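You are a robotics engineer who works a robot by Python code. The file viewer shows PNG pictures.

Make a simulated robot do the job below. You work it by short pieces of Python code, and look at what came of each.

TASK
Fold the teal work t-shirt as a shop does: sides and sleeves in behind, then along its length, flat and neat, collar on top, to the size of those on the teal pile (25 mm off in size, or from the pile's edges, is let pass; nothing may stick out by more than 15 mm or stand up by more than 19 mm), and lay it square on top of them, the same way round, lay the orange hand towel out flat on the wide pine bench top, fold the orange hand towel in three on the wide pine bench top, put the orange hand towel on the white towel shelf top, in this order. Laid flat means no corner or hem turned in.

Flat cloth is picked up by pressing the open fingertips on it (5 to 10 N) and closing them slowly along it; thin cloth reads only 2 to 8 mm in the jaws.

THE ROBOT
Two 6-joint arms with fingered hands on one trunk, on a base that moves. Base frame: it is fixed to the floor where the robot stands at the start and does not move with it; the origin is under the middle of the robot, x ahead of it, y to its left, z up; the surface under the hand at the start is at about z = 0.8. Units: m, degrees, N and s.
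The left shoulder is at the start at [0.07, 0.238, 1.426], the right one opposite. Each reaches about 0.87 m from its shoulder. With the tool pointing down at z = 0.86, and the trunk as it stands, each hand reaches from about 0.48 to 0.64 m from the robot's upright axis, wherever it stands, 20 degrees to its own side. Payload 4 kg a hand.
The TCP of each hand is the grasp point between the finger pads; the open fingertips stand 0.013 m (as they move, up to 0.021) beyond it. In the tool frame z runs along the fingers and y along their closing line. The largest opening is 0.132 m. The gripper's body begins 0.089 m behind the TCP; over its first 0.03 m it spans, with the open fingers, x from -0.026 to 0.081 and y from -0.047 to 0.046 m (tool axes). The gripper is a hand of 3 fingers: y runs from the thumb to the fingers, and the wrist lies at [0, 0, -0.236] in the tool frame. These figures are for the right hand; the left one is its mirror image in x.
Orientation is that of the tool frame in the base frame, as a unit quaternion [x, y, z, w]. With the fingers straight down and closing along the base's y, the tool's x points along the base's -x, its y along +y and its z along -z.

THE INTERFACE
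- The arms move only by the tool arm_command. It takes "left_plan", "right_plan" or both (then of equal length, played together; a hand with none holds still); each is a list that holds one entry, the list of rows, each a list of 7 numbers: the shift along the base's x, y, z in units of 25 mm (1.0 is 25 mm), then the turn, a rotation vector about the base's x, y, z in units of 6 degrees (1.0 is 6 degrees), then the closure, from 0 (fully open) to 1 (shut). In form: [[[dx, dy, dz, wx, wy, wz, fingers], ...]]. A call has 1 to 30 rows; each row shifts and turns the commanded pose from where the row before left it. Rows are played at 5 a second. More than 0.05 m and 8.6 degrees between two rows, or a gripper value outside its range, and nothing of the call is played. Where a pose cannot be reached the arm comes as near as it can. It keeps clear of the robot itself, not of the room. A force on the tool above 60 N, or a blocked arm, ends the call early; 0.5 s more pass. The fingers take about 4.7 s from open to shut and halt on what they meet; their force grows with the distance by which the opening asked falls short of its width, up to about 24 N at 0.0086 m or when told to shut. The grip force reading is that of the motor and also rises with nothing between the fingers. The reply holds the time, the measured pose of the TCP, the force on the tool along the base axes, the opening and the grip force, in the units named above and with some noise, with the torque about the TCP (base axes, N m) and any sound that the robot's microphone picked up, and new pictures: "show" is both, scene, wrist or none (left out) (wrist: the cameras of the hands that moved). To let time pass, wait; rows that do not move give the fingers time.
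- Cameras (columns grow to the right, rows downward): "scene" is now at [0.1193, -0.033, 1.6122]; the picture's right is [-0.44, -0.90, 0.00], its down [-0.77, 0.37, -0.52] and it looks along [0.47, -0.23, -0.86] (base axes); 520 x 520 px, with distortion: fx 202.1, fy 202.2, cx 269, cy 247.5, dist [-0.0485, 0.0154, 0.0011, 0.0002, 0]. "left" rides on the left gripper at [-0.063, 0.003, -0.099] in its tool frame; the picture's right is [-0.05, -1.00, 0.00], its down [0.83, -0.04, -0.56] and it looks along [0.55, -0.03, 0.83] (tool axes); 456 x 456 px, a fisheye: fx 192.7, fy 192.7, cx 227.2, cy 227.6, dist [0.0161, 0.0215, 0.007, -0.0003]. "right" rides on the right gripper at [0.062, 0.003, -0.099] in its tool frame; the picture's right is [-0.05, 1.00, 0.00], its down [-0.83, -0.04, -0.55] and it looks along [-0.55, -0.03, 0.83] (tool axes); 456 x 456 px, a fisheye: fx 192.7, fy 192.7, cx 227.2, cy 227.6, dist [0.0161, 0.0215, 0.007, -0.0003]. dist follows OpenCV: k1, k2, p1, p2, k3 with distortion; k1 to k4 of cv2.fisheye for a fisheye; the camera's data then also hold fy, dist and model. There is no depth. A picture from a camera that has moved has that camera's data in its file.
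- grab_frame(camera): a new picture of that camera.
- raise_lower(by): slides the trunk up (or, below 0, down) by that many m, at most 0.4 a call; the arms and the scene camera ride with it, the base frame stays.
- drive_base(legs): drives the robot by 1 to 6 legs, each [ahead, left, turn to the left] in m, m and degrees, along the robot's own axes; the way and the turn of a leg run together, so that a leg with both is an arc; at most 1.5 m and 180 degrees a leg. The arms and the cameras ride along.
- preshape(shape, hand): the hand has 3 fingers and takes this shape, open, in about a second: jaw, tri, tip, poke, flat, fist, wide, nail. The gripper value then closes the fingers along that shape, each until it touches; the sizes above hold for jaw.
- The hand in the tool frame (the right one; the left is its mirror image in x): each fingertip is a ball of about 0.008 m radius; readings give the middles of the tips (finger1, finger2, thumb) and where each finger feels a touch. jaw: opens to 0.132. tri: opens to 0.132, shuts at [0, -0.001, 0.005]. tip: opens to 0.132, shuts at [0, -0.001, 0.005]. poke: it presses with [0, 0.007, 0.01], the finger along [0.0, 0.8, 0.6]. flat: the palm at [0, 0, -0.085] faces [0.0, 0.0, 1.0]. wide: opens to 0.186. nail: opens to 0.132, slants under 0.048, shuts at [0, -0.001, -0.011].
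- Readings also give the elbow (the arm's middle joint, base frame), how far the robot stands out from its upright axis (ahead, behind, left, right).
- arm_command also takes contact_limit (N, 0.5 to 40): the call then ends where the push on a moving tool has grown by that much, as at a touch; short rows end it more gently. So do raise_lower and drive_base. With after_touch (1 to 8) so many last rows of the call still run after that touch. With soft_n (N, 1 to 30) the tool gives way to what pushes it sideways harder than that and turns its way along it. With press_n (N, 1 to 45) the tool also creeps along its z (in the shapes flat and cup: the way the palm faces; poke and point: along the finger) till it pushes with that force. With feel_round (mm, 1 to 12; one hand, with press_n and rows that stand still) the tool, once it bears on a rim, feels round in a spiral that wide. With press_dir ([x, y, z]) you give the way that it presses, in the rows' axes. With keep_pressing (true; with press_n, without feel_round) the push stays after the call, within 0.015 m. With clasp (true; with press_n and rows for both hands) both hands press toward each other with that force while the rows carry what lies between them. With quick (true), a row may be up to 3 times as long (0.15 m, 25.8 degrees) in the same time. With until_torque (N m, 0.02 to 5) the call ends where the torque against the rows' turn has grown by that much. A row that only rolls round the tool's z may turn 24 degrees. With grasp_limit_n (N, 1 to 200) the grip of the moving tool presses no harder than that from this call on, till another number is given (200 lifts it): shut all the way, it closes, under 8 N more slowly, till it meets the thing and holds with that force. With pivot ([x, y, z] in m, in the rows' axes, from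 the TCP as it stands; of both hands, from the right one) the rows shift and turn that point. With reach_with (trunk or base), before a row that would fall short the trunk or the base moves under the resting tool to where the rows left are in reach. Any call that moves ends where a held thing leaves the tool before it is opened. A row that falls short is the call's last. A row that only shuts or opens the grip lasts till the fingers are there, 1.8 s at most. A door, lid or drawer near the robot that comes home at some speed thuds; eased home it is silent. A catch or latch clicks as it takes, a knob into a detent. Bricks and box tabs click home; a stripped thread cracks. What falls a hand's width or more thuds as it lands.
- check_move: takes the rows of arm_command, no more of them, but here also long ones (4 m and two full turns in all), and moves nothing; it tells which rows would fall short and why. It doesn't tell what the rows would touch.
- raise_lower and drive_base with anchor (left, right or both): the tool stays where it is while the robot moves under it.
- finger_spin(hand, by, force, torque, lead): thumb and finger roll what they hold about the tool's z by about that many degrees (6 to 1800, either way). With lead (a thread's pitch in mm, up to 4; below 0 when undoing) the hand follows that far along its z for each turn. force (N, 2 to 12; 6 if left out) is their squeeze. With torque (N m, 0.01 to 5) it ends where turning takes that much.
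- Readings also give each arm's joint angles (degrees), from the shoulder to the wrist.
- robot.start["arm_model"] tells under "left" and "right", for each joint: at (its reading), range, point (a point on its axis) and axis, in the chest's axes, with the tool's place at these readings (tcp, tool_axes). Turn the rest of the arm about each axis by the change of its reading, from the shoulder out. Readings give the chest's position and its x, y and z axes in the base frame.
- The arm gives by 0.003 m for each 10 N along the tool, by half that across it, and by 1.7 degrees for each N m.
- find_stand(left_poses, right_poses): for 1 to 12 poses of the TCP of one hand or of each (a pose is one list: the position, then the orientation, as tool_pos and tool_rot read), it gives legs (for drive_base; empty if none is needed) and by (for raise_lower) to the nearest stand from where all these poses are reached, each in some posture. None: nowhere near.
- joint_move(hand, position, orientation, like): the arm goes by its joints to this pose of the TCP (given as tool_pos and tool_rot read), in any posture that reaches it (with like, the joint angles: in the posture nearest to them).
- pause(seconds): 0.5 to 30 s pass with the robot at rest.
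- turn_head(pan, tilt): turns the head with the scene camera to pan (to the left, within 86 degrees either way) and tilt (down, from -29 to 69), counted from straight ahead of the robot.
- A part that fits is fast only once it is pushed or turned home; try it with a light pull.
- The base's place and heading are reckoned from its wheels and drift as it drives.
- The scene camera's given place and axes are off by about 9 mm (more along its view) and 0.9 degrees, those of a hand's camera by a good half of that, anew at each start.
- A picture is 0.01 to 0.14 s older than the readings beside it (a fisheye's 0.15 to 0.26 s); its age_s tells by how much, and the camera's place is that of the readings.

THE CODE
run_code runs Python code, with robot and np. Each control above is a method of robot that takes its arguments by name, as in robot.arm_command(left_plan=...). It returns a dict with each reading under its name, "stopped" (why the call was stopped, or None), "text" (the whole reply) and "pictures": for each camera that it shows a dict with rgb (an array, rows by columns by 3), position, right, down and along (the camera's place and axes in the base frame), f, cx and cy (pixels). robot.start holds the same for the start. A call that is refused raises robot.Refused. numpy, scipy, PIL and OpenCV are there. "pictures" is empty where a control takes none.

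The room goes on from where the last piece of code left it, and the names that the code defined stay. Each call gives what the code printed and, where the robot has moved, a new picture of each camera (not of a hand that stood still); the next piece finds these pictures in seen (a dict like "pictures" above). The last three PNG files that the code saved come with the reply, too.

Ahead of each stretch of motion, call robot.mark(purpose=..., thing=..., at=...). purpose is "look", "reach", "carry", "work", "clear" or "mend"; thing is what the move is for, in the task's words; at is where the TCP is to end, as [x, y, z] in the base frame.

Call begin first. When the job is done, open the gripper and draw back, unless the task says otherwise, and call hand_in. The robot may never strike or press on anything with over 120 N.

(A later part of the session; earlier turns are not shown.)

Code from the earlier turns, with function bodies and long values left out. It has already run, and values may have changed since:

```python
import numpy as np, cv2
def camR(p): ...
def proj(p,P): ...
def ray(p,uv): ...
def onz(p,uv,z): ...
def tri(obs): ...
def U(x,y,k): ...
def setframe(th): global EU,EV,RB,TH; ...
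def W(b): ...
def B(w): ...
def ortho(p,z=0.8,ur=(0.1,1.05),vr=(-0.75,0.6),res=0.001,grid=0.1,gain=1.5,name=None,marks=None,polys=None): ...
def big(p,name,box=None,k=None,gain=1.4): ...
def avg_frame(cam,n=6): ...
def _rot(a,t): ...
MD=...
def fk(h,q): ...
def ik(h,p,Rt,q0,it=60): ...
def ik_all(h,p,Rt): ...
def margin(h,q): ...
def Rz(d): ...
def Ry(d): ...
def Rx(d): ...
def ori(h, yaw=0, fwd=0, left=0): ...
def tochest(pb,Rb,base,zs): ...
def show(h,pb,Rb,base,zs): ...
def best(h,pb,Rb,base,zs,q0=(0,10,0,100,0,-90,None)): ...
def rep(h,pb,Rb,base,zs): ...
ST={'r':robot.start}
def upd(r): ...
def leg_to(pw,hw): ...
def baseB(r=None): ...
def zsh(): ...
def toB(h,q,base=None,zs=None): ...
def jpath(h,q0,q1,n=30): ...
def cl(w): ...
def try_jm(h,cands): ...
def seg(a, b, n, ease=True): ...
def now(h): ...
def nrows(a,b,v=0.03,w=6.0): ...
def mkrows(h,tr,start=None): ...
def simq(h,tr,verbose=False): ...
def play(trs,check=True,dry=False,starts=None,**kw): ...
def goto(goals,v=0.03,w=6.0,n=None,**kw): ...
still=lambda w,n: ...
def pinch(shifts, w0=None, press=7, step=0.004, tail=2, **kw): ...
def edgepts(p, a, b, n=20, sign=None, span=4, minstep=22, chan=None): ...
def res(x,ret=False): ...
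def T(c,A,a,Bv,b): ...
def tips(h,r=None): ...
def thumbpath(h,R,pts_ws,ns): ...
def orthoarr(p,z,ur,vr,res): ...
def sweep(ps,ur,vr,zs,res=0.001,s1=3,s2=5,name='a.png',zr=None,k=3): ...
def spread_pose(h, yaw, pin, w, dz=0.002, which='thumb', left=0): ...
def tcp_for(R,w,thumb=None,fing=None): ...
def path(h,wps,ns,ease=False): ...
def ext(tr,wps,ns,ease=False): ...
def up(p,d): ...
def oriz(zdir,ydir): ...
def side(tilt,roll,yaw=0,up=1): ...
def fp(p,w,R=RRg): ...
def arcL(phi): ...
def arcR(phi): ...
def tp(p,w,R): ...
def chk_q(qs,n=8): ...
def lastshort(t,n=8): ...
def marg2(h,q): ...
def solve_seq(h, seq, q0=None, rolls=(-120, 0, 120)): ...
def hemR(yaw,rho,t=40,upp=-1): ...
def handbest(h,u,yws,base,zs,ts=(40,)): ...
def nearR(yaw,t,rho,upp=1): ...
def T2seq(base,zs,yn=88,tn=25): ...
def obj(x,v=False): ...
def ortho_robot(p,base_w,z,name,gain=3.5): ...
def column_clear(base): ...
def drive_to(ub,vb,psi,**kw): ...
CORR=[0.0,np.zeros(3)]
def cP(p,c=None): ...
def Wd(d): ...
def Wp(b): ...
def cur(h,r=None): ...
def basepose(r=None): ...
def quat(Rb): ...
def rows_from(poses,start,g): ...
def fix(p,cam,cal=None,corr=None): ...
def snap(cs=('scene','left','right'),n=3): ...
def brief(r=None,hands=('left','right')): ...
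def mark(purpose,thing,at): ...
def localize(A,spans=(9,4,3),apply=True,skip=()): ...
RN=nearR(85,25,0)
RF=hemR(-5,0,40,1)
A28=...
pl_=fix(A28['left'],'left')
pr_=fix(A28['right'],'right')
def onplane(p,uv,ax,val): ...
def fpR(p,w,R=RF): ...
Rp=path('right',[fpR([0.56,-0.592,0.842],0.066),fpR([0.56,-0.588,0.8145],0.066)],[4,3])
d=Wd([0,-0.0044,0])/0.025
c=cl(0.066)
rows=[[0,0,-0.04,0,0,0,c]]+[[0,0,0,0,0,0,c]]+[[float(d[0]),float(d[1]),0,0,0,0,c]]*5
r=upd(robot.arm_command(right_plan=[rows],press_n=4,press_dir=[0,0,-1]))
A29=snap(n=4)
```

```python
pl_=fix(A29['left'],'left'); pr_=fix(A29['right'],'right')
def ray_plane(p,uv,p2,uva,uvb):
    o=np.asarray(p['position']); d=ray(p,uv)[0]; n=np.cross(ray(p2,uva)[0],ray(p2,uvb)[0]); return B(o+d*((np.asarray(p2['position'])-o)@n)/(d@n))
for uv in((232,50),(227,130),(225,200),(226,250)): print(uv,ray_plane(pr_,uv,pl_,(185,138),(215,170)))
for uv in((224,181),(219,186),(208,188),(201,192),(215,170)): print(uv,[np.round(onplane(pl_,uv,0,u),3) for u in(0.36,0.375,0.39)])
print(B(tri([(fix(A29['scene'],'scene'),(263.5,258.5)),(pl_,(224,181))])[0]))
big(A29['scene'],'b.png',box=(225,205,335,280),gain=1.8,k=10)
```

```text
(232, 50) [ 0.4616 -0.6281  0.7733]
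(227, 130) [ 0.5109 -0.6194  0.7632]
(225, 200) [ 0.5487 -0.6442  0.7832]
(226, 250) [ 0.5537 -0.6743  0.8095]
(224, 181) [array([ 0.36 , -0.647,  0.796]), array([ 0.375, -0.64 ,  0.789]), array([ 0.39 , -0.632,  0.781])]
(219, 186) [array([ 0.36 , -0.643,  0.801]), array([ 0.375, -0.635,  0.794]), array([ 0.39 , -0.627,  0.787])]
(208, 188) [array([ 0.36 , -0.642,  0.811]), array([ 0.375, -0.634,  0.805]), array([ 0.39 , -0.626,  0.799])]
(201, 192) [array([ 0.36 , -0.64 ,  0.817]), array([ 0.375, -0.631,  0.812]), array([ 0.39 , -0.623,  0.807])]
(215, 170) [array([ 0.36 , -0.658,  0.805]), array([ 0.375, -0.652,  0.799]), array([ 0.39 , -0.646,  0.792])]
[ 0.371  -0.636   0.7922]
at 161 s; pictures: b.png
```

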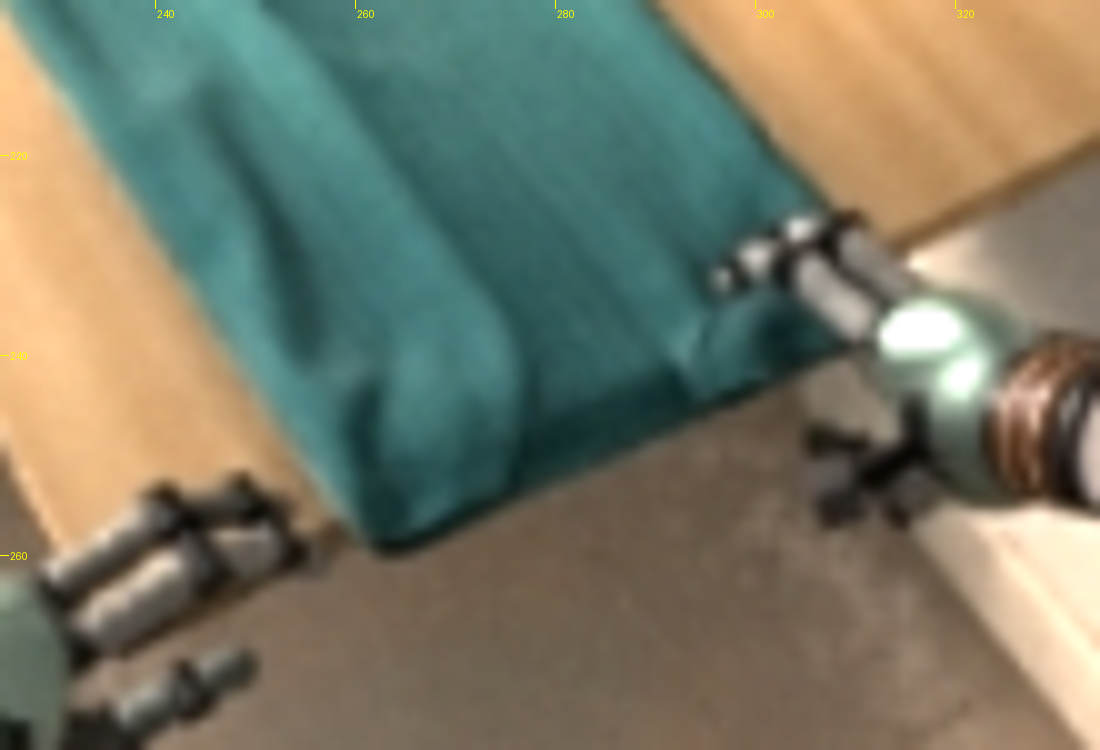

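```python
mark('reach','teal work t-shirt',[0.385,-0.63,0.806])
RN=nearR(80,25,0)
def tpp(p,w,R): return (tcp_for(R,max(w,0.004),thumb=p),R,w)
Rp=path('right',[tpp([0.563,-0.658,0.758],0.067,RF),tpp([0.562,-0.629,0.759],0.067,RF),tpp([0.562,-0.629,0.779],0.05,RF)],[2,5,4])
L=path('left',[tpp([0.335,-0.636,0.768],0.062,RN),tpp([0.383,-0.63,0.766],0.062,RN),tpp([0.383,-0.63,0.781],0.05,RN)],[4,4,3])
r=play({'left':L,'right':Rp})
if r:
    brief(); print(tips('left'),tips('right')); A30=snap(('left','right'),n=3)
    big(A30['left'],'a.png',box=(130,110,330,310),gain=3,k=5); big(A30['right'],'b.png',box=(130,110,330,310),gain=2.4,k=5)
```

```text
left rows 11 ik err 0.0 margin 13 end q [ -5. -10.   0.  90.  51. -51. -75.]
right rows 11 ik err 0.0001 margin 21 end q [ 12.  -2.   0.  80.  32. -53. -47.]
t 163.8 stopped None base [ 0.138 -1.088 58.979] chest z 1.2831
  left B [ 0.3945 -0.6285  0.8129] F [-2.2 -0.7 -0.9] w 0.049 gf 0.1 q [-4.9, -10.0, 0.0, 90.6, 51.5, -51.8, -74.9]
  right B [ 0.5613 -0.6113  0.8053] F [ 1.4 -0.3 -0.3] w 0.049 gf 0.0 q [11.4, -1.6, 0.0, 81.2, 32.0, -53.9, -46.1]
[[ 0.4147 -0.6379  0.84  ]
 [ 0.4096 -0.6138  0.8398]
 [ 0.3842 -0.6306  0.7814]] [[ 0.5472 -0.5867  0.8277]
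 [ 0.5711 -0.5853  0.8274]
 [ 0.5631 -0.6302  0.7765]]
at 164 s; pictures: scene, right, left, a.png, b.png
```

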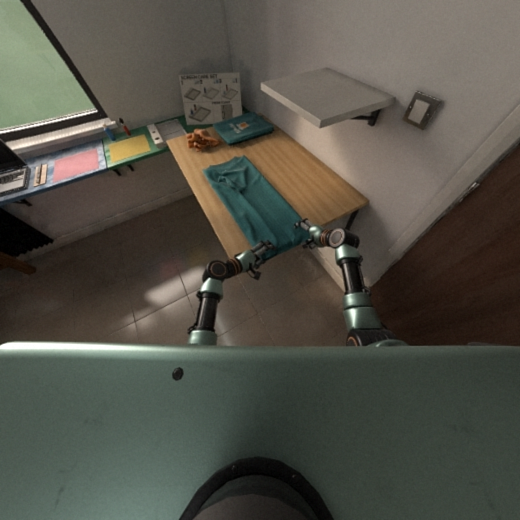

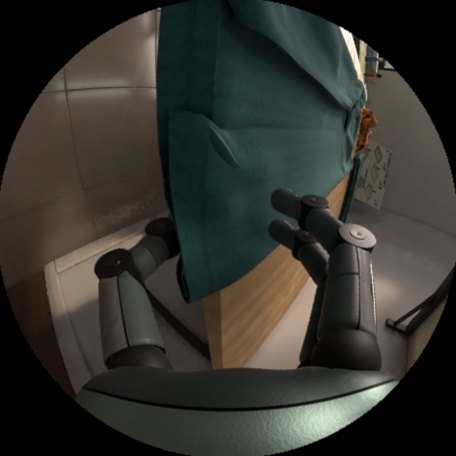

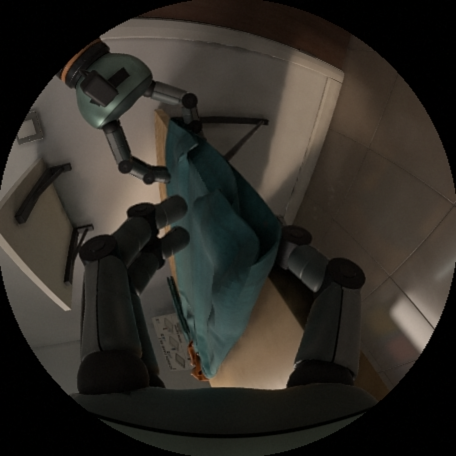

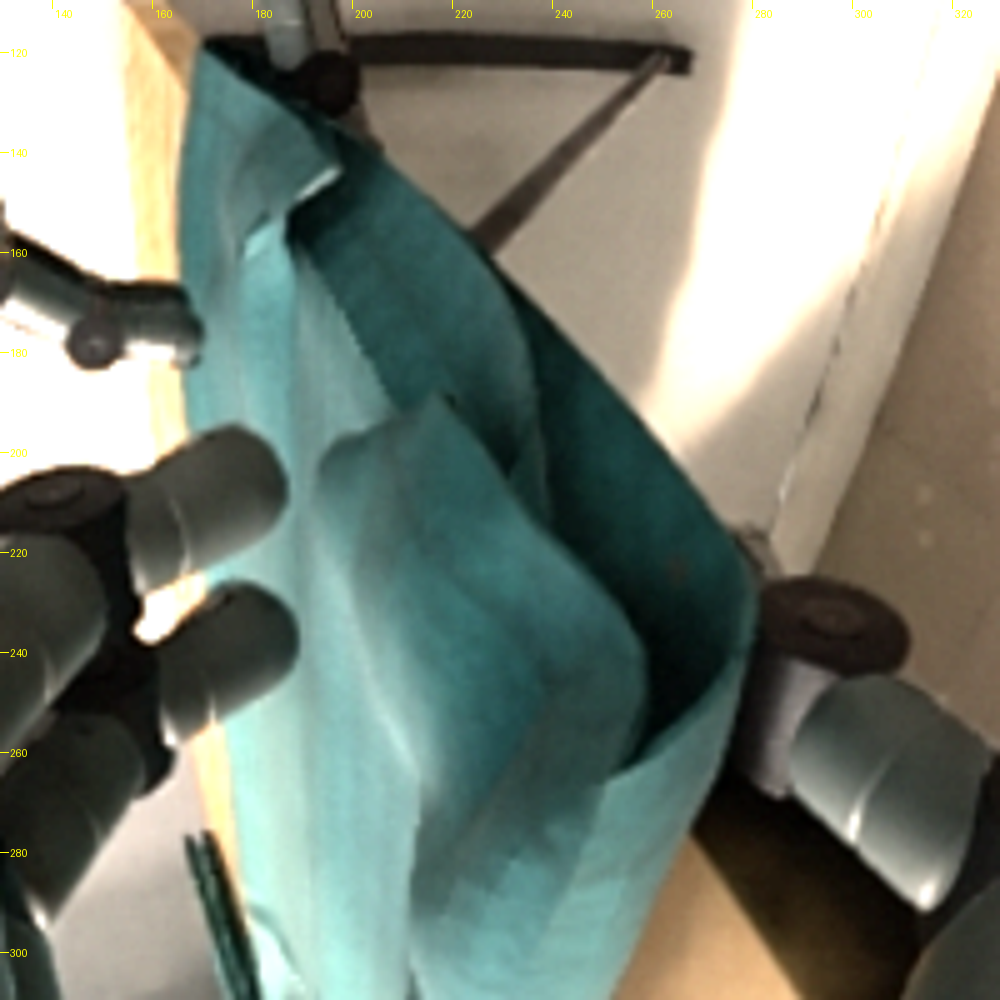

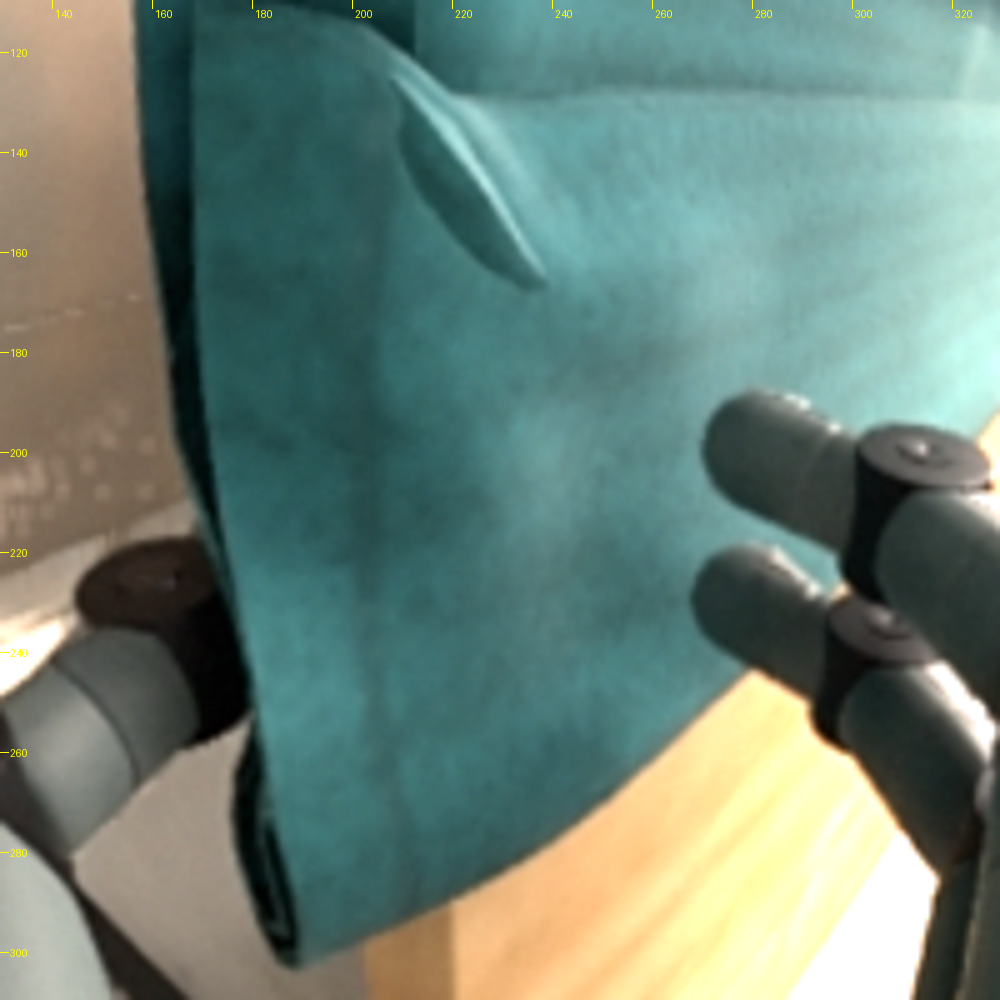

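```python
import inspect
brief(); print(tips('left'),tips('right'))
A=snap()
big(A['scene'],'a.png',k=2); big(A['left'],'b.png',k=2); big(A['right'],'c.png',k=2)
```

```text
t 163.8 stopped None base [ 0.138 -1.088 58.979] chest z 1.2831
  left B [ 0.3945 -0.6285  0.8129] F [-2.2 -0.7 -0.9] w 0.049 gf 0.1 q [-4.9, -10.0, 0.0, 90.6, 51.5, -51.8, -74.9]
  right B [ 0.5613 -0.6113  0.8053] F [ 1.4 -0.3 -0.3] w 0.049 gf 0.0 q [11.4, -1.6, 0.0, 81.2, 32.0, -53.9, -46.1]
[[ 0.4147 -0.6379  0.84  ]
 [ 0.4096 -0.6138  0.8398]
 [ 0.3842 -0.6306  0.7814]] [[ 0.5472 -0.5867  0.8277]
 [ 0.5711 -0.5853  0.8274]
 [ 0.5631 -0.6302  0.7765]]
at 164 s; pictures: a.png, b.png, c.png
```

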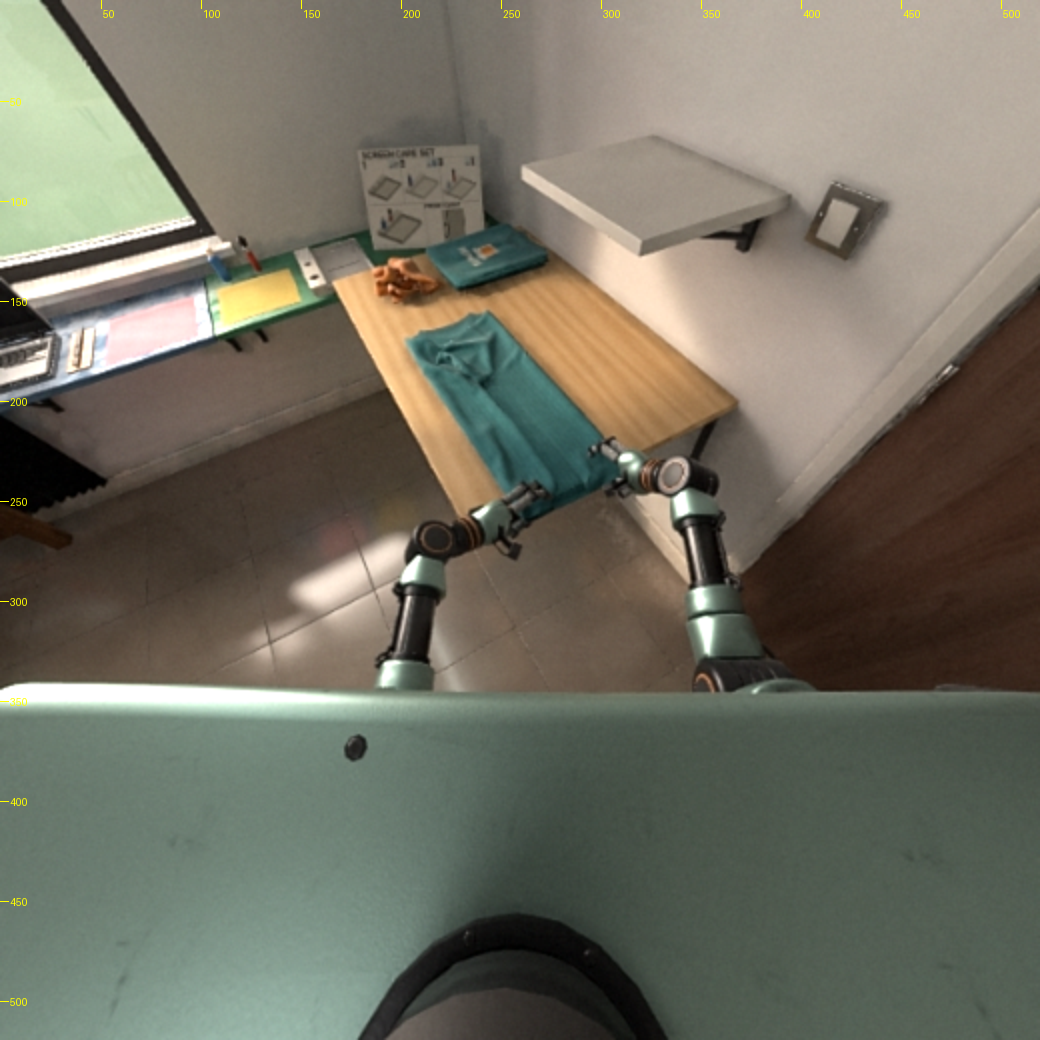

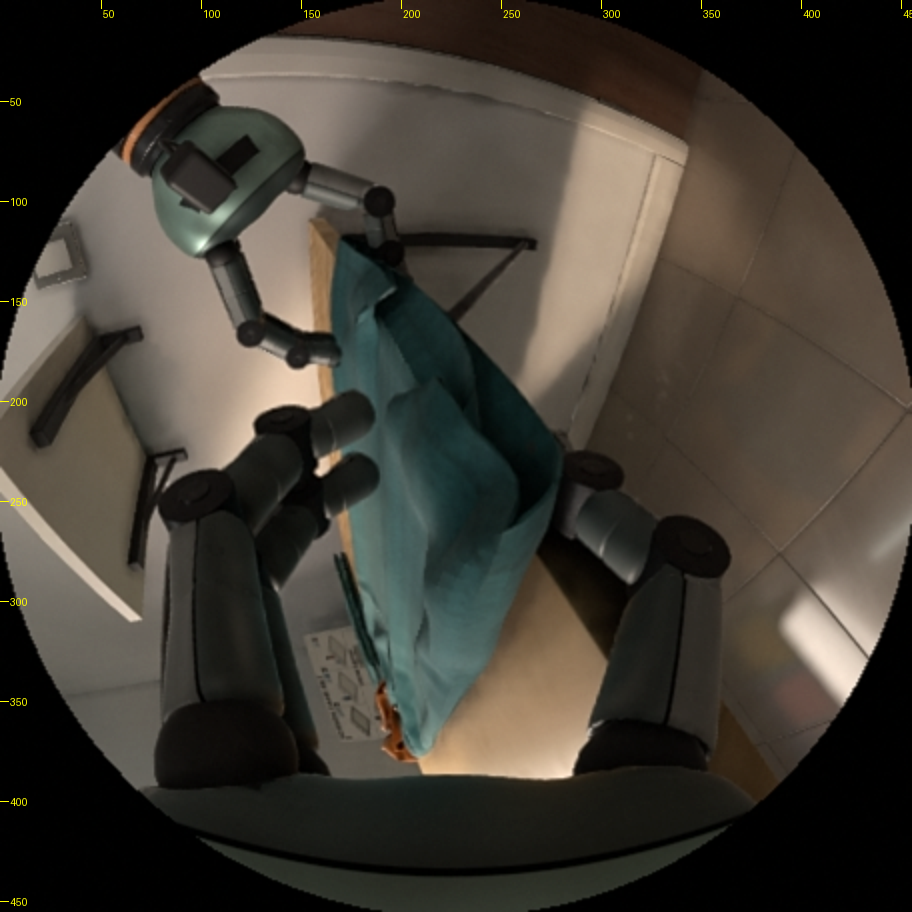

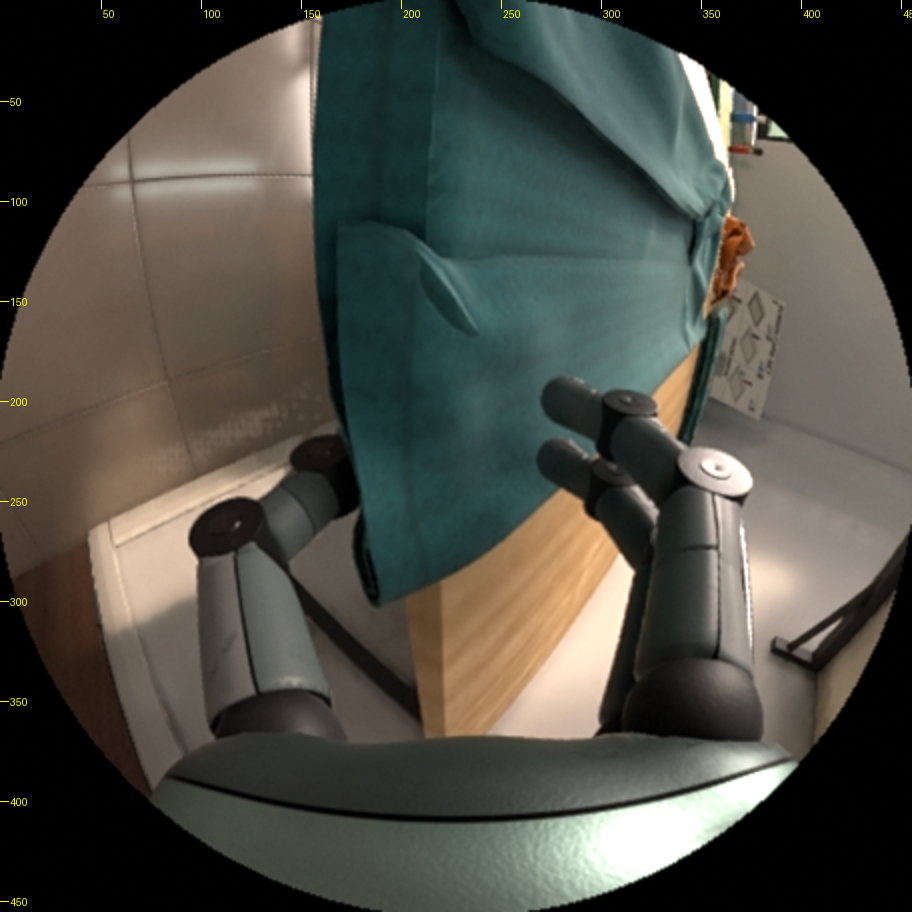

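```python
tl=np.array([0.386,-0.630,0.801]); trr=np.array([0.565,-0.629,0.802])
trs={}
for h,R,t1 in (('left',RN,tl),('right',RF,trr)):
    t0=tips(h)[2]; ws=list(np.linspace(0.05,0.010,9)[1:])
    tr=[tpp(t0+(t1-t0)*min(1,(i+1)/6),w,R) for i,w in enumerate(ws)]
    tr+= [tpp(t1,0.0,R)]*4
    trs[h]=tr
mark('reach','teal work t-shirt',trs['right'][-1][0])
r=play(trs); brief(); print(tips('left'),tips('right'))
print(r['text'][-900:])
A=snap(); big(A['left'],'b.png',k=2); big(A['right'],'c.png',k=2)
```

```text
left rows 12 ik err 0.0 margin 13 end q [ -5.  -9.   0.  91.  52. -51. -75.]
right rows 12 ik err 0.0 margin 21 end q [ 10.  -1.   0.  84.  33. -55. -46.]
t 166.7 stopped None base [ 0.138 -1.088 58.979] chest z 1.2831
  left B [ 0.3877 -0.629   0.8119] F [-2.  -0.9 -0.1] w 0.0 gf 24.1 q [-5.6, -9.2, 0.0, 91.3, 52.4, -51.8, -75.0]
  right B [ 0.5647 -0.6246  0.8132] F [1.4 0.3 1. ] w 0.0 gf 23.5 q [9.3, -0.2, 0.0, 85.0, 33.0, -55.1, -45.5]
[[ 0.3986 -0.6389  0.8151]
 [ 0.3953 -0.6162  0.8156]
 [ 0.3885 -0.6282  0.8009]] [[ 0.5516 -0.6156  0.8147]
 [ 0.5754 -0.613   0.815 ]
 [ 0.5652 -0.626   0.802 ]]
ft_elbow: [-0.343, -0.867, 0.966]
right_tool_pos: [0.2866, -0.8078, 0.8132]
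right_tool_rot: [0.147, 0.894, 0.418, 0.069]
right_ft_force: [1.4, -0.3, 1.0]
right_mean force: [1.37, -0.64, 0.45]
right_torque: [0.13, 0.16, 0.2]
right_grip_width: 0.0
right_gripper_force: 23.5
right_shape: jaw
right_fingertips: [[0.0122, 0.0077, 0.0068], [-0.0117, 0.0082, 0.007], [-0.0004, -0.0095, 0.0061]]
right_joint angles: [9.3, -0.2, 0.0, 85.0, 33.0, -55.1, -45.5]
right_elbow: [-0.031, -1.164, 0.972]
left joints allow a turn about the tool's z of: [90.0, -240.0]
right joints allow a turn about the tool's z of: [210.0, -120.0]
trunk travel left (down, up): [-0.729, 0.211]
robot x, y, heading: [-0.2911, -1.0601, 35.2]
stands out: [0.65, 0.26, 0.3, 0.3]
chest position: [-0.2895, -1.0581, 1.2831]
chest axes: [[0.815, 0.5794, -0.0018], [-0.5794, 0.815, 0.0001], [0.0016, 0.001, 1.0]]
head pan, tilt: [0.0, 58.0]
at 168 s; pictures: scene, right, left, b.png, c.png
```

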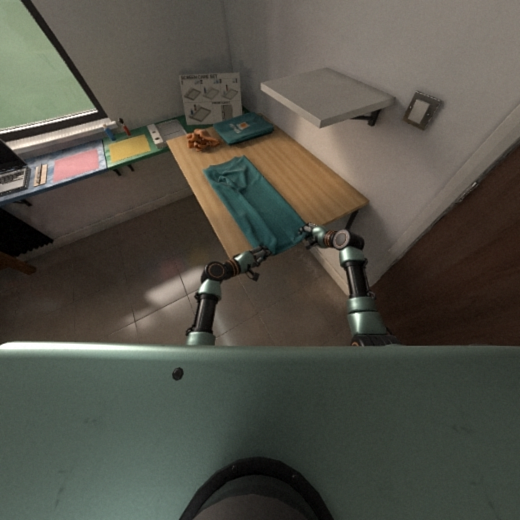

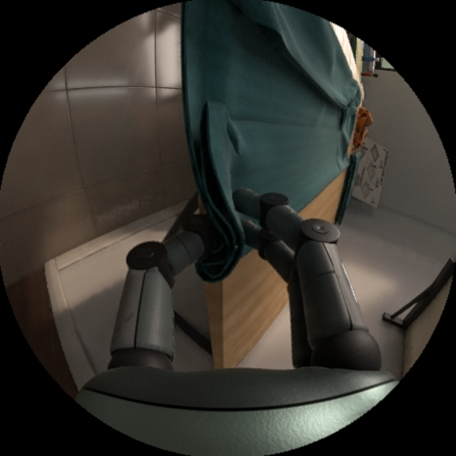

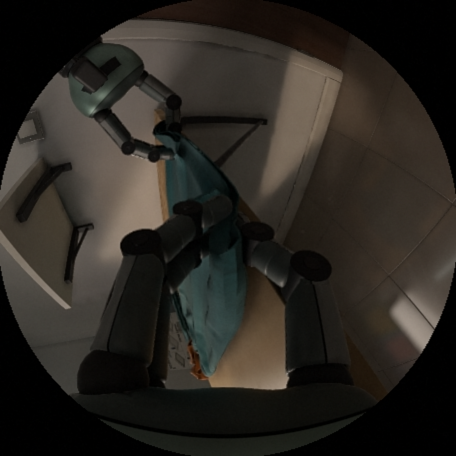

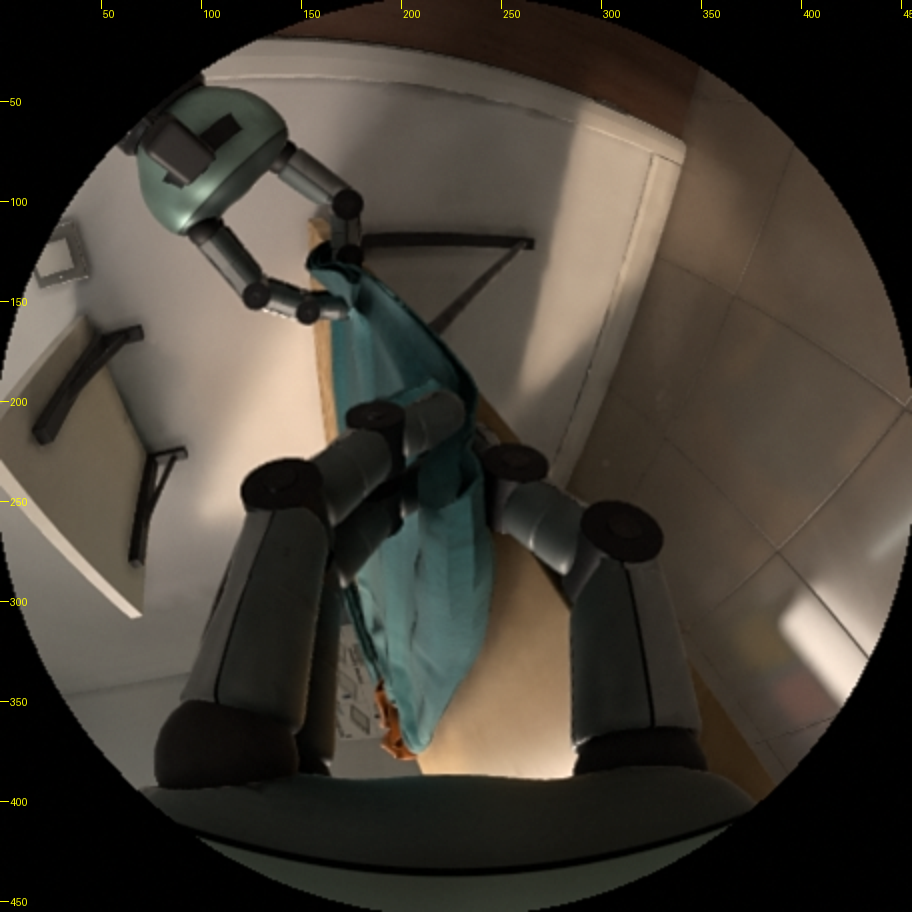

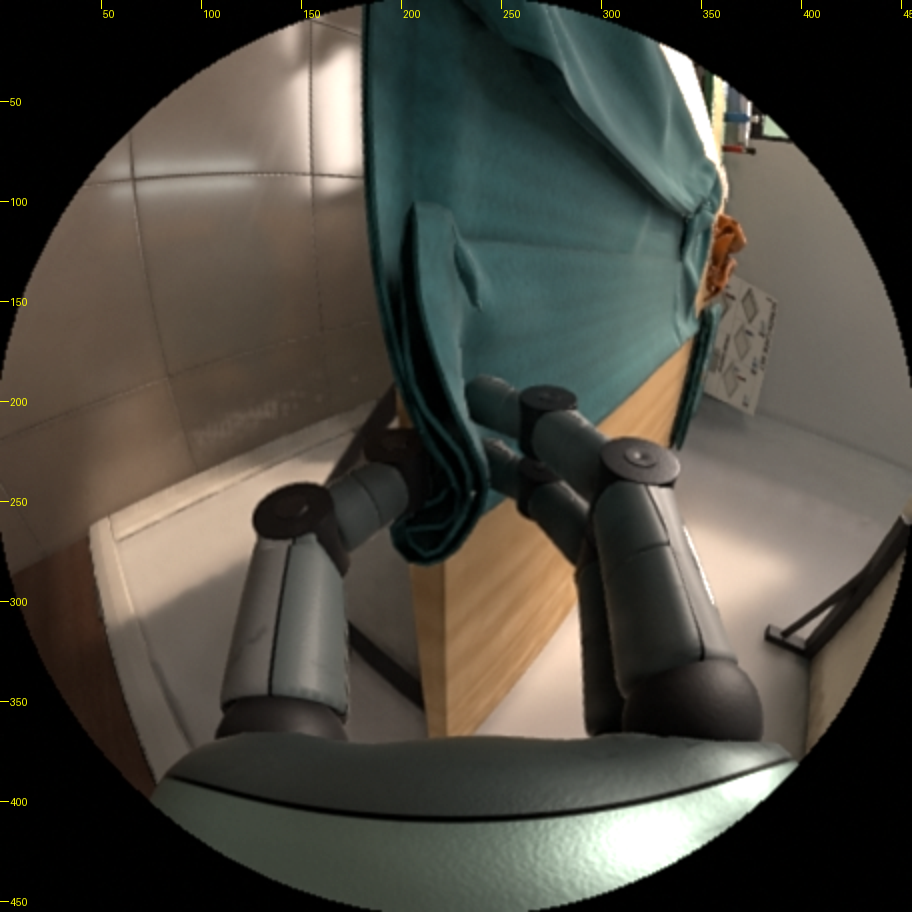

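```python
b0=baseB(); print(b0,zsh())
qL=ST['r']['left_joint angles']; qR=ST['r']['right_joint angles']
def wrist(p,R): return np.array(p)-0.236*R[:,2]
# end poses relative to a base that has driven dv along v
for zs in (1.283,1.35,1.42):
  for dv in (0.45,0.5,0.55,0.6,0.65):
    base=(b0[0],b0[1]+dv,b0[2]); out=[]
    for rho in (40,50,60,70,80):
        m,qs=solve_seq('right',[([0.565,-0.025,0.828],hemR(-5,rho,40,1),base,zs)],q0=[25,0,0,60,30,-90,-46]); out.append(round(m))
    o2=[]
    for rho in (120,140,160,175):
        m,qs=solve_seq('left',[([0.388,-0.025,0.828],nearR(90,25,rho),base,zs)],q0=[0,-9,0,90,52,-52,-75+rho]); o2.append(round(m))
    print(zs,dv,out,o2)
for rho in (0,40,80,120,160):
    R=nearR(90,25,rho); print(rho,np.round(R[:,1],2),np.round(R[:,0],2))
```

```text
(np.float64(0.13775410917722658), np.float64(-1.0884301615221987), np.float64(58.978777000263044)) 1.2831
1.283 0.45 [-72, -99, -99, -99, -99] [39, 39, 39, 39]
1.283 0.5 [-31, -63, -96, -99, -99] [35, 35, 35, 35]
1.283 0.55 [17, -22, -54, -90, -99] [24, 24, 24, 24]
1.283 0.6 [13, 15, -14, -51, -82] [11, 11, 11, 11]
1.283 0.65 [13, 12, 11, -3, -49] [-5, -5, -5, -5]
1.35 0.45 [-95, -99, -99, -99, -99] [3, 3, 3, 3]
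1.35 0.5 [-55, -85, -99, -99, -99] [34, 34, 34, 34]
1.35 0.55 [-14, -46, -78, -99, -99] [24, 24, 24, 24]
1.35 0.6 [16, 10, -39, -73, -99] [14, 14, 14, 14]
1.35 0.65 [14, 15, 17, -36, -68] [2, 2, 2, 2]
1.42 0.45 [-99, -99, -99, -99, -99] [-53, -53, -53, -53]
1.42 0.5 [-86, -99, -99, -99, -99] [-28, -28, -28, -28]
1.42 0.55 [-48, -76, -99, -99, -99] [18, 18, 18, 18]
1.42 0.6 [-3, -39, -69, -99, -99] [16, 16, 16, 16]
1.42 0.65 [19, 15, -34, -66, -99] [7, 7, 7, 7]
0 [0.42 0.   0.91] [-0.  1.  0.]
40 [0.32 0.64 0.69] [-0.27  0.77 -0.58]
80 [0.07 0.98 0.16] [-0.42  0.17 -0.89]
120 [-0.21  0.87 -0.45] [-0.37 -0.5  -0.78]
160 [-0.4   0.34 -0.85] [-0.14 -0.94 -0.31]
at 168 s; pictures: none, as the robot has not moved
```

```python
def LK(v,z,rho,du=0,w=0.0,t=25,yaw=90): return (np.array([0.388+du,v-0.004,z]),nearR(yaw,t,rho),w)
def RK(v,z,rho,yaw=-5,du=0,w=0.0): return (np.array([0.565+du,v,z]),hemR(yaw,rho,40,1),w)
# ascent from here
for (v,z) in ((-0.53,0.98),(-0.51,1.0),(-0.50,1.02)):
  for yaw in (0,5,10):
    for rho in (10,25):
        mL,_=solve_seq('left',[LK(v,z,70,-0.01)[:2]+(b0,zsh())],q0=qL)
        k=RK(v,z,rho,yaw,-0.01); mR,q=solve_seq('right',[k[:2]+(b0,zsh())],q0=qR)
        print(v,z,yaw,rho,round(mL),round(mR),np.round(q[-1]),np.round(wrist(*k[:2]),3))
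def desc(rf=60):
    Ls=[LK(-0.20,1.01,80,-0.01),LK(-0.10,0.92,125,-0.003),LK(-0.025,0.83,160),LK(0.02,0.83,160)]
    Rs=[RK(-0.20,1.01,20,5,-0.01),RK(-0.10,0.92,45,0,-0.003),RK(-0.025,0.83,rf,-2),RK(0.02,0.83,rf-10,-2)]
    return Ls,Rs
res_=[]
Ls,Rs=desc()
for psi in (20,30,40,50,60):
  for ub in (0.0,0.05,0.1,0.15,0.2):
    for vb in (-0.55,-0.5,-0.45,-0.4,-0.35,-0.3):
      base=(ub,vb,psi)
      if column_clear(base)[0]<0.03: continue
      for zs in (1.283,):
        mL,_=solve_seq('left',[k[:2]+(base,zs) for k in Ls],q0=[10,0,0,90,52,-52,0])
        if mL<0: continue
        mR,_=solve_seq('right',[k[:2]+(base,zs) for k in Rs],q0=[30,0,0,70,30,-80,-46])
        res_.append((round(min(mL,mR)),round(mL),round(mR),base,zs))
res_.sort(reverse=True); print(*res_[:14],sep='\n')
```

```text
-0.53 0.98 0 10 40 -1 [ 34. -13.   0.  82.   6. -81. -26.] [ 0.555 -0.682  1.161]
-0.53 0.98 0 25 40 2 [ 46. -14.   0.  69.  -1. -92. -23.] [ 0.555 -0.63   1.194]
-0.53 0.98 5 10 40 -9 [ 33. -16.   0.  84.   0. -80. -22.] [ 0.539 -0.681  1.161]
-0.53 0.98 5 25 40 -5 [ 44. -17.   0.  70.  -6. -91. -19.] [ 0.539 -0.629  1.194]
-0.53 0.98 10 10 40 -17 [ 32. -18.   0.  85.  -6. -78. -18.] [ 0.524 -0.679  1.16 ]
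-0.53 0.98 10 25 40 -12 [ 44. -19.   0.  71. -12. -90. -16.] [ 0.524 -0.627  1.193]
-0.51 1.0 0 10 40 0 [ 39. -14.   0.  78.   6. -81. -25.] [ 0.555 -0.662  1.181]
-0.51 1.0 0 25 40 7 [ 51. -15.   0.  62.  -0. -91. -21.] [ 0.555 -0.61   1.214]
-0.51 1.0 5 10 40 -8 [ 38. -16.   0.  79.  -0. -80. -21.] [ 0.539 -0.661  1.181]
-0.51 1.0 5 25 40 0 [ 50. -17.   0.  64.  -6. -90. -18.] [ 0.539 -0.609  1.214]
-0.51 1.0 10 10 40 -15 [ 37. -18.   0.  80.  -6. -79. -17.] [ 0.524 -0.659  1.18 ]
-0.51 1.0 10 25 40 -7 [ 49. -19.   0.  65. -11. -89. -14.] [ 0.524 -0.607  1.213]
-0.5 1.02 0 10 38 1 [ 42. -14.   0.  76.   5. -82. -24.] [ 0.555 -0.652  1.201]
-0.5 1.02 0 25 38 10 [ 55. -15.   0.  59.  -0. -91. -20.] [ 0.555 -0.6    1.234]
-0.5 1.02 5 10 38 -7 [ 41. -16.   0.  78.  -1. -81. -20.] [ 0.539 -0.651  1.201]
-0.5 1.02 5 25 38 3 [ 54. -17.   0.  61.  -5. -91. -17.] [ 0.539 -0.599  1.234]
-0.5 1.02 10 10 38 -14 [ 40. -19.   0.  78.  -7. -80. -16.] [ 0.524 -0.649  1.2  ]
-0.5 1.02 10 25 38 -4 [ 53. -19.   0.  62. -11. -90. -13.] [ 0.524 -0.597  1.233]
(-93, 3, -93, (0.05, -0.55, 30), 1.283)
(-99, 3, -99, (0.0, -0.55, 20), 1.283)
at 168 s; pictures: none, as the robot has not moved
```

```python
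print(MD['left']['rng'].T)
for base in ((0.138,-0.5,59),(0.12,-0.45,50),(0.1,-0.42,40),(0.15,-0.42,50),(0.2,-0.5,60)):
    print(base,np.round(column_clear(base),3))
    for h,K,q0 in (('left',Ls,[10,0,0,90,52,-52,0]),('right',Rs,[30,0,0,70,30,-80,-46])):
        q=q0
        for k in K:
            pp,RR_=tochest(k[0],k[1],base,1.283); q,e=ik(h,pp,RR_,q); print('  ',h,np.round(q),round(e,3),round(marg2(h,q)))
```

```text
[[ -66.  -23.    0.    2. -164. -115. -172.]
 [ 170.  147.    0.  144.  164.  115.  172.]]
(0.138, -0.5, 59) [0.059 0.987]
   left [ -23.  -23.    0.  141.   18. -102.   -4.] 0.203 -44
   left [-10. -17.   0. 114.  42. -75.  58.] 0.0 -24
   left [  2.  -4.   0.  87.  58. -62.  83.] 0.0 13
   left [  9.  -0.   0.  79.  62. -61.  82.] 0.0 24
   right [  10.    6.    0.  134.   19. -115.  -14.] 0.0 0
   right [  30.  -11.    0.   89.   -8. -115.  -29.] 0.0 0
   right [ 68. -12.   0.   3.  -6. -81. -19.] 0.011 -11
   right [ 69. -12.   0.   2.  -3. -71. -20.] 0.014 -12
(0.12, -0.45, 50) [0.094 0.918]
   left [-36. -23.   0. 144.  19. -98. -11.] 0.24 -44
   left [-21. -19.   0. 124.  40. -69.  59.] 0.0 -30
   left [-10.  -2.   0. 100.  57. -54.  89.] 0.0 21
   left [ -4.   4.   0.  93.  62. -54.  89.] 0.0 36
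   right [  12.   -1.    0.  133.   17. -115.  -24.] 0.013 0
   right [  29.  -18.    0.   88.  -14. -114.  -38.] 0.0 -18
   right [ 67. -17.   0.   5.  -9. -81. -23.] 0.008 -9
   right [ 68. -17.   0.   2.  -5. -71. -23.] 0.012 -12
(0.1, -0.42, 40) [0.134 0.868]
   left [-48. -23.   0. 144.  27. -89. -12.] 0.254 -44
   left [-29. -17.   0. 129.  39. -60.  63.] 0.0 -24
   left [-19.   3.   0. 107.  58. -44.  95.] 0.0 35
   left [-14.  10.   0. 102.  64. -43.  96.] 0.0 38
   right [  16.  -12.    0.  126.    9. -115.  -39.] 0.02 -10
   right [  32.  -23.    0.   81.  -19. -110.  -44.] 0.023 -32
   right [ 68. -23.   0.   2. -12. -80. -24.] 0.037 -12
   right [ 68. -23.   0.   2.  -8. -72. -25.] 0.041 -12
(0.15, -0.42, 50) [0.064 0.888]
   left [-52. -23.   0. 144.  30. -98. -16.] 0.263 -44
   left [-30. -21.   0. 129.  42. -69.  54.] 0.0 -36
   left [-18.  -1.   0. 106.  59. -54.  88.] 0.0 22
   left [-11.   5.   0. 101.  63. -53.  89.] 0.0 40
   right [   6.   -3.    0.  141.   15. -115.  -25.] 0.03 0
   right [  22.  -22.    0.   99.  -20. -115.  -42.] 0.01 -36
   right [  45.  -20.    0.   44.  -17. -100.  -27.] 0.0 -15
   right [ 46. -20.   0.  42. -12. -91. -27.] 0.0 -15
(0.2, -0.5, 60) [-0.005  0.989]
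   left [-30. -23.   0. 144.  32. -98.   4.] 0.1 -44
   left [-15.  -4.   0. 120.  53. -73.  61.] 0.0 12
   left [ -3.   3.   0.  93.  65. -63.  83.] 0.0 36
   left [  4.   6.   0.  85.  69. -63.  82.] 0.0 45
   right [   4.  -21.    0.  141.   -9. -115.  -36.] 0.011 -38
   right [  25.  -21.    0.   95.  -19. -115.  -31.] 0.002 -29
   right [ 53. -17.   0.  29. -11. -94. -17.] 0.0 4
   right [ 55. -17.   0.  26.  -8. -83. -17.] 0.0 6
at 168 s; pictures: none, as the robot has not moved
```

```python
def desc(rf=55,r0=20,yl=110):
    Ls=[LK(-0.15,0.95,95,-0.003,t=20,yaw=yl),LK(-0.08,0.89,130,0,t=22,yaw=yl-3),LK(-0.025,0.83,160,yaw=yl-10),LK(0.02,0.83,160,yaw=yl-10)]
    Rs=[RK(-0.15,0.95,r0,3,-0.003),RK(-0.08,0.89,(r0+rf)/2,0),RK(-0.025,0.83,rf,-3),RK(0.02,0.83,rf-8,-3)]
    return Ls,Rs
Ls,Rs=desc()
res_=[]
for psi in (45,52,59,66):
  for ub in (0.11,0.14,0.17):
    for vb in (-0.58,-0.55,-0.52,-0.49,-0.46):
      base=(ub,vb,psi)
      if column_clear(base)[0]<0.028: continue
      for zs in (1.22,1.283,1.34):
        mR,_=solve_seq('right',[k[:2]+(base,zs) for k in Rs],q0=[30,0,0,90,20,-80,-30])
        if mR<-5: continue
        mL,_=solve_seq('left',[k[:2]+(base,zs) for k in Ls],q0=[10,0,0,90,52,-70,20])
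        res_.append((round(min(mL,mR)),round(mL),round(mR),base,zs))
res_.sort(reverse=True); print(*res_[:14],sep='\n')
```

```text
(-18, -18, 3, (0.11, -0.49, 66), 1.34)
(-19, -19, 4, (0.14, -0.49, 59), 1.283)
(-21, -21, 8, (0.14, -0.49, 66), 1.283)
(-21, -21, 2, (0.11, -0.49, 59), 1.22)
(-24, -24, 15, (0.14, -0.46, 66), 1.34)
(-25, -25, 6, (0.14, -0.46, 59), 1.34)
(-30, -30, 0, (0.14, -0.49, 59), 1.22)
(-32, -32, 10, (0.14, -0.52, 66), 1.283)
(-35, -35, 17, (0.14, -0.49, 66), 1.34)
(-36, -36, 8, (0.11, -0.46, 59), 1.283)
(-37, -37, 6, (0.14, -0.46, 59), 1.283)
(-37, -37, -4, (0.11, -0.46, 52), 1.22)
(-38, -38, -3, (0.11, -0.46, 59), 1.34)
(-43, -43, 0, (0.14, -0.52, 66), 1.22)
at 168 s; pictures: none, as the robot has not moved
```

```python
def showq(base,zs,Ls,Rs):
    print(base,zs,np.round(column_clear(base),3))
    for h,K,q0 in (('left',Ls,[10,0,0,90,52,-70,20]),('right',Rs,[30,0,0,90,20,-80,-30])):
        q=q0
        for k in K:
            pp,RR_=tochest(k[0],k[1],base,zs); q,e=ik(h,pp,RR_,q); print('  ',h,np.round(k[0],3),np.round(q),round(e,3),round(marg2(h,q)))
showq((0.14,-0.49,59),1.283,Ls,Rs); showq((0.14,-0.53,59),1.283,Ls,Rs)
```

```text
(0.14, -0.49, 59) 1.283 [0.057 0.977]
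   left [ 0.385 -0.154  0.95 ] [ -7. -15.   0. 113.  54. -91.  22.] 0.0 -19
   left [ 0.388 -0.084  0.89 ] [  1.  -5.   0.  96.  61. -81.  52.] 0.0 10
   left [ 0.388 -0.029  0.83 ] [  6.  -2.   0.  83.  62. -70.  78.] 0.0 20
   left [0.388 0.016 0.83 ] [ 13.   1.   0.  73.  66. -70.  76.] 0.0 29
   right [ 0.562 -0.15   0.95 ] [   8.    1.    0.  122.   14. -103.  -22.] 0.0 12
   right [ 0.565 -0.08   0.89 ] [  25.  -10.    0.   91.   -3. -105.  -29.] 0.0 4
   right [ 0.565 -0.025  0.83 ] [ 51. -11.   0.  36.  -7. -93. -24.] 0.0 17
   right [0.565 0.02  0.83 ] [ 56. -11.   0.  26.  -3. -81. -23.] 0.0 12
(0.14, -0.53, 59) 1.283 [0.057 1.017]
   left [ 0.385 -0.154  0.95 ] [ -0.  -8.   0. 108.  60. -88.  24.] 0.0 1
   left [ 0.388 -0.084  0.89 ] [  8.  -1.   0.  89.  65. -80.  52.] 0.0 22
   left [ 0.388 -0.029  0.83 ] [ 12.   1.   0.  74.  65. -70.  76.] 0.0 28
   left [0.388 0.016 0.83 ] [ 21.   4.   0.  63.  69. -70.  72.] 0.0 40
   right [ 0.562 -0.15   0.95 ] [  14.   -5.    0.  115.    8. -102.  -25.] 0.0 11
   right [ 0.565 -0.08   0.89 ] [  31.  -11.    0.   80.   -4. -101.  -27.] 0.0 3
   right [ 0.565 -0.025  0.83 ] [ 69. -12.   0.   2.  -4. -76. -20.] 0.021 -12
   right [0.565 0.02  0.83 ] [ 69. -12.   0.   2.  -1. -69. -20.] 0.031 -12
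at 168 s; pictures: none, as the robot has not moved
```

```python
L1=LK(-0.612,0.865,25,t=25,yaw=86); L2=LK(-0.555,0.937,75,t=20,yaw=103)
R1=RK(-0.612,0.865,2,-5);           R2=RK(-0.555,0.937,6,-4)
trs={'left':path('left',[L1,L2],[5,9]),'right':path('right',[R1,R2],[5,9])}
print(wrist(*R2[:2]),wrist(*L2[:2]))
if play(trs,dry=True):
    mark('work','teal work t-shirt',R2[0]); r=play(trs,check=False); brief()
    A=snap(); big(A['scene'],'a.png',box=(150,110,390,300),k=4)
```

```text
[ 0.5776 -0.7185  1.1067] [ 0.1719 -0.5091  1.0177]
left rows 14 ik err 0.0 margin 15 end q [ 18.   5.   0.  82.  71. -78.   1.]
right rows 14 ik err 0.0002 margin 15 end q [ 27.  -8.   0.  85.  17. -75. -32.]
t 171.2 stopped None base [ 0.138 -1.088 58.979] chest z 1.2831
  left B [ 0.3874 -0.5588  0.9371] F [-1.8  0.1 -0.7] w 0.0 gf 24.8 q [17.9, 4.3, 0.0, 83.3, 70.5, -78.1, 1.7]
  right B [ 0.5647 -0.5547  0.9371] F [ 0.8 -0.  -0.4] w 0.0 gf 23.9 q [26.4, -7.8, 0.0, 86.8, 16.2, -75.9, -31.9]
at 176 s; pictures: scene, right, left, a.png
```

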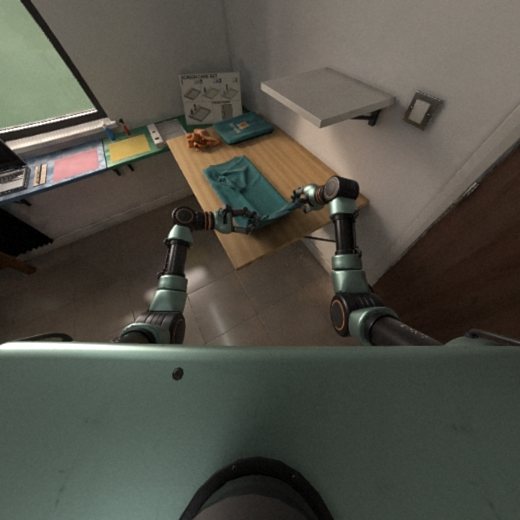

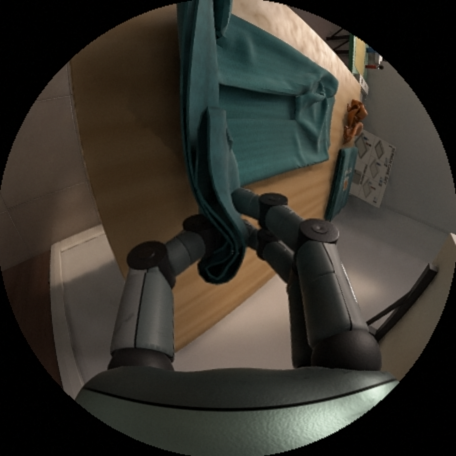

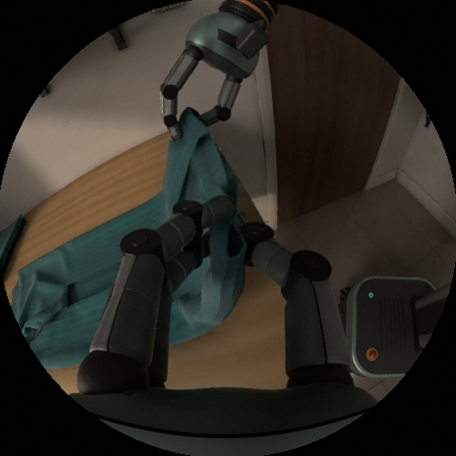

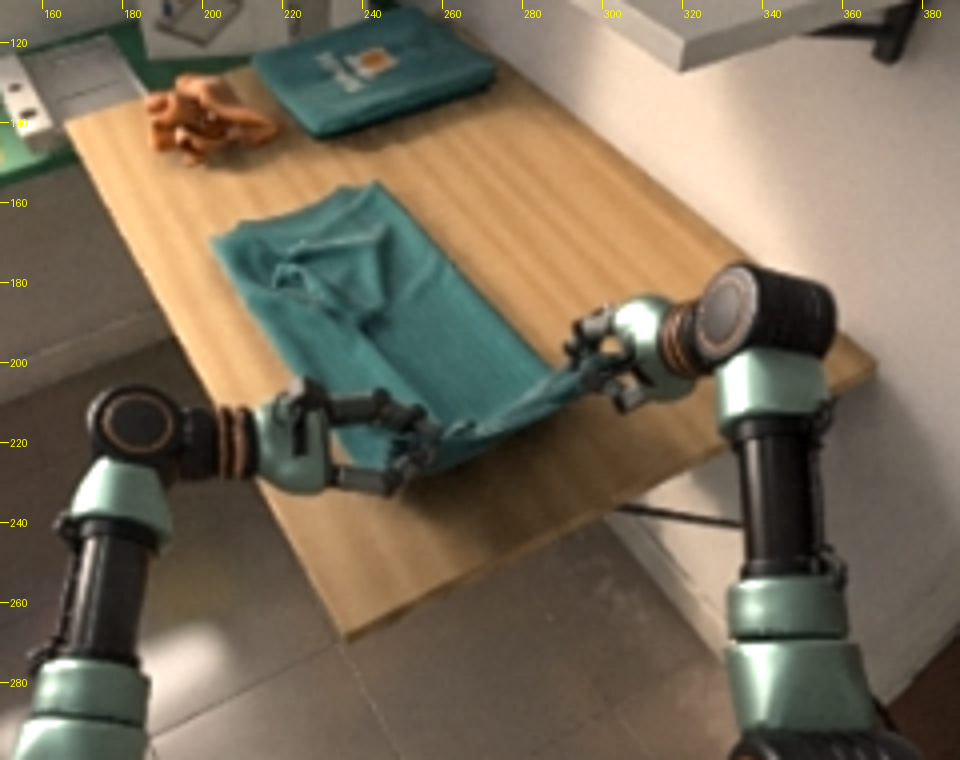

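```python
k=localize(A,apply=False); print(CORR)
A_lift=A
I1=ortho(fix(A['scene'],'scene'),0.803,(0.2,0.75),(-0.66,0.15),0.001,0.05,1.5)
I2=ortho(fix(A['right'],'right'),0.803,(0.2,0.75),(-0.66,0.15),0.001,0.05,1.7)
I3=ortho(fix(A['left'],'left'),0.803,(0.2,0.75),(-0.66,0.15),0.001,0.05,2.2)
I1.save('a.png'); I2.save('b.png'); I3.save('c.png')
```

```text
corr 1.22 [-0.0169  0.0188  0.    ] [('scene', 'front', 43, 0.2), ('scene', 'back', 22, -2.2), ('scene', 'left', 11, -6.7), ('left', 'back', 24, -5.3), ('right', 'front', 3, -2.1), ('right', 'back', 18, 2.1), ('right', 'left', 8, 18.8)]
[np.float64(1.2787770002630419), array([-0.0219,  0.008 ,  0.    ])]
at 176 s; pictures: a.png, b.png, c.png
```

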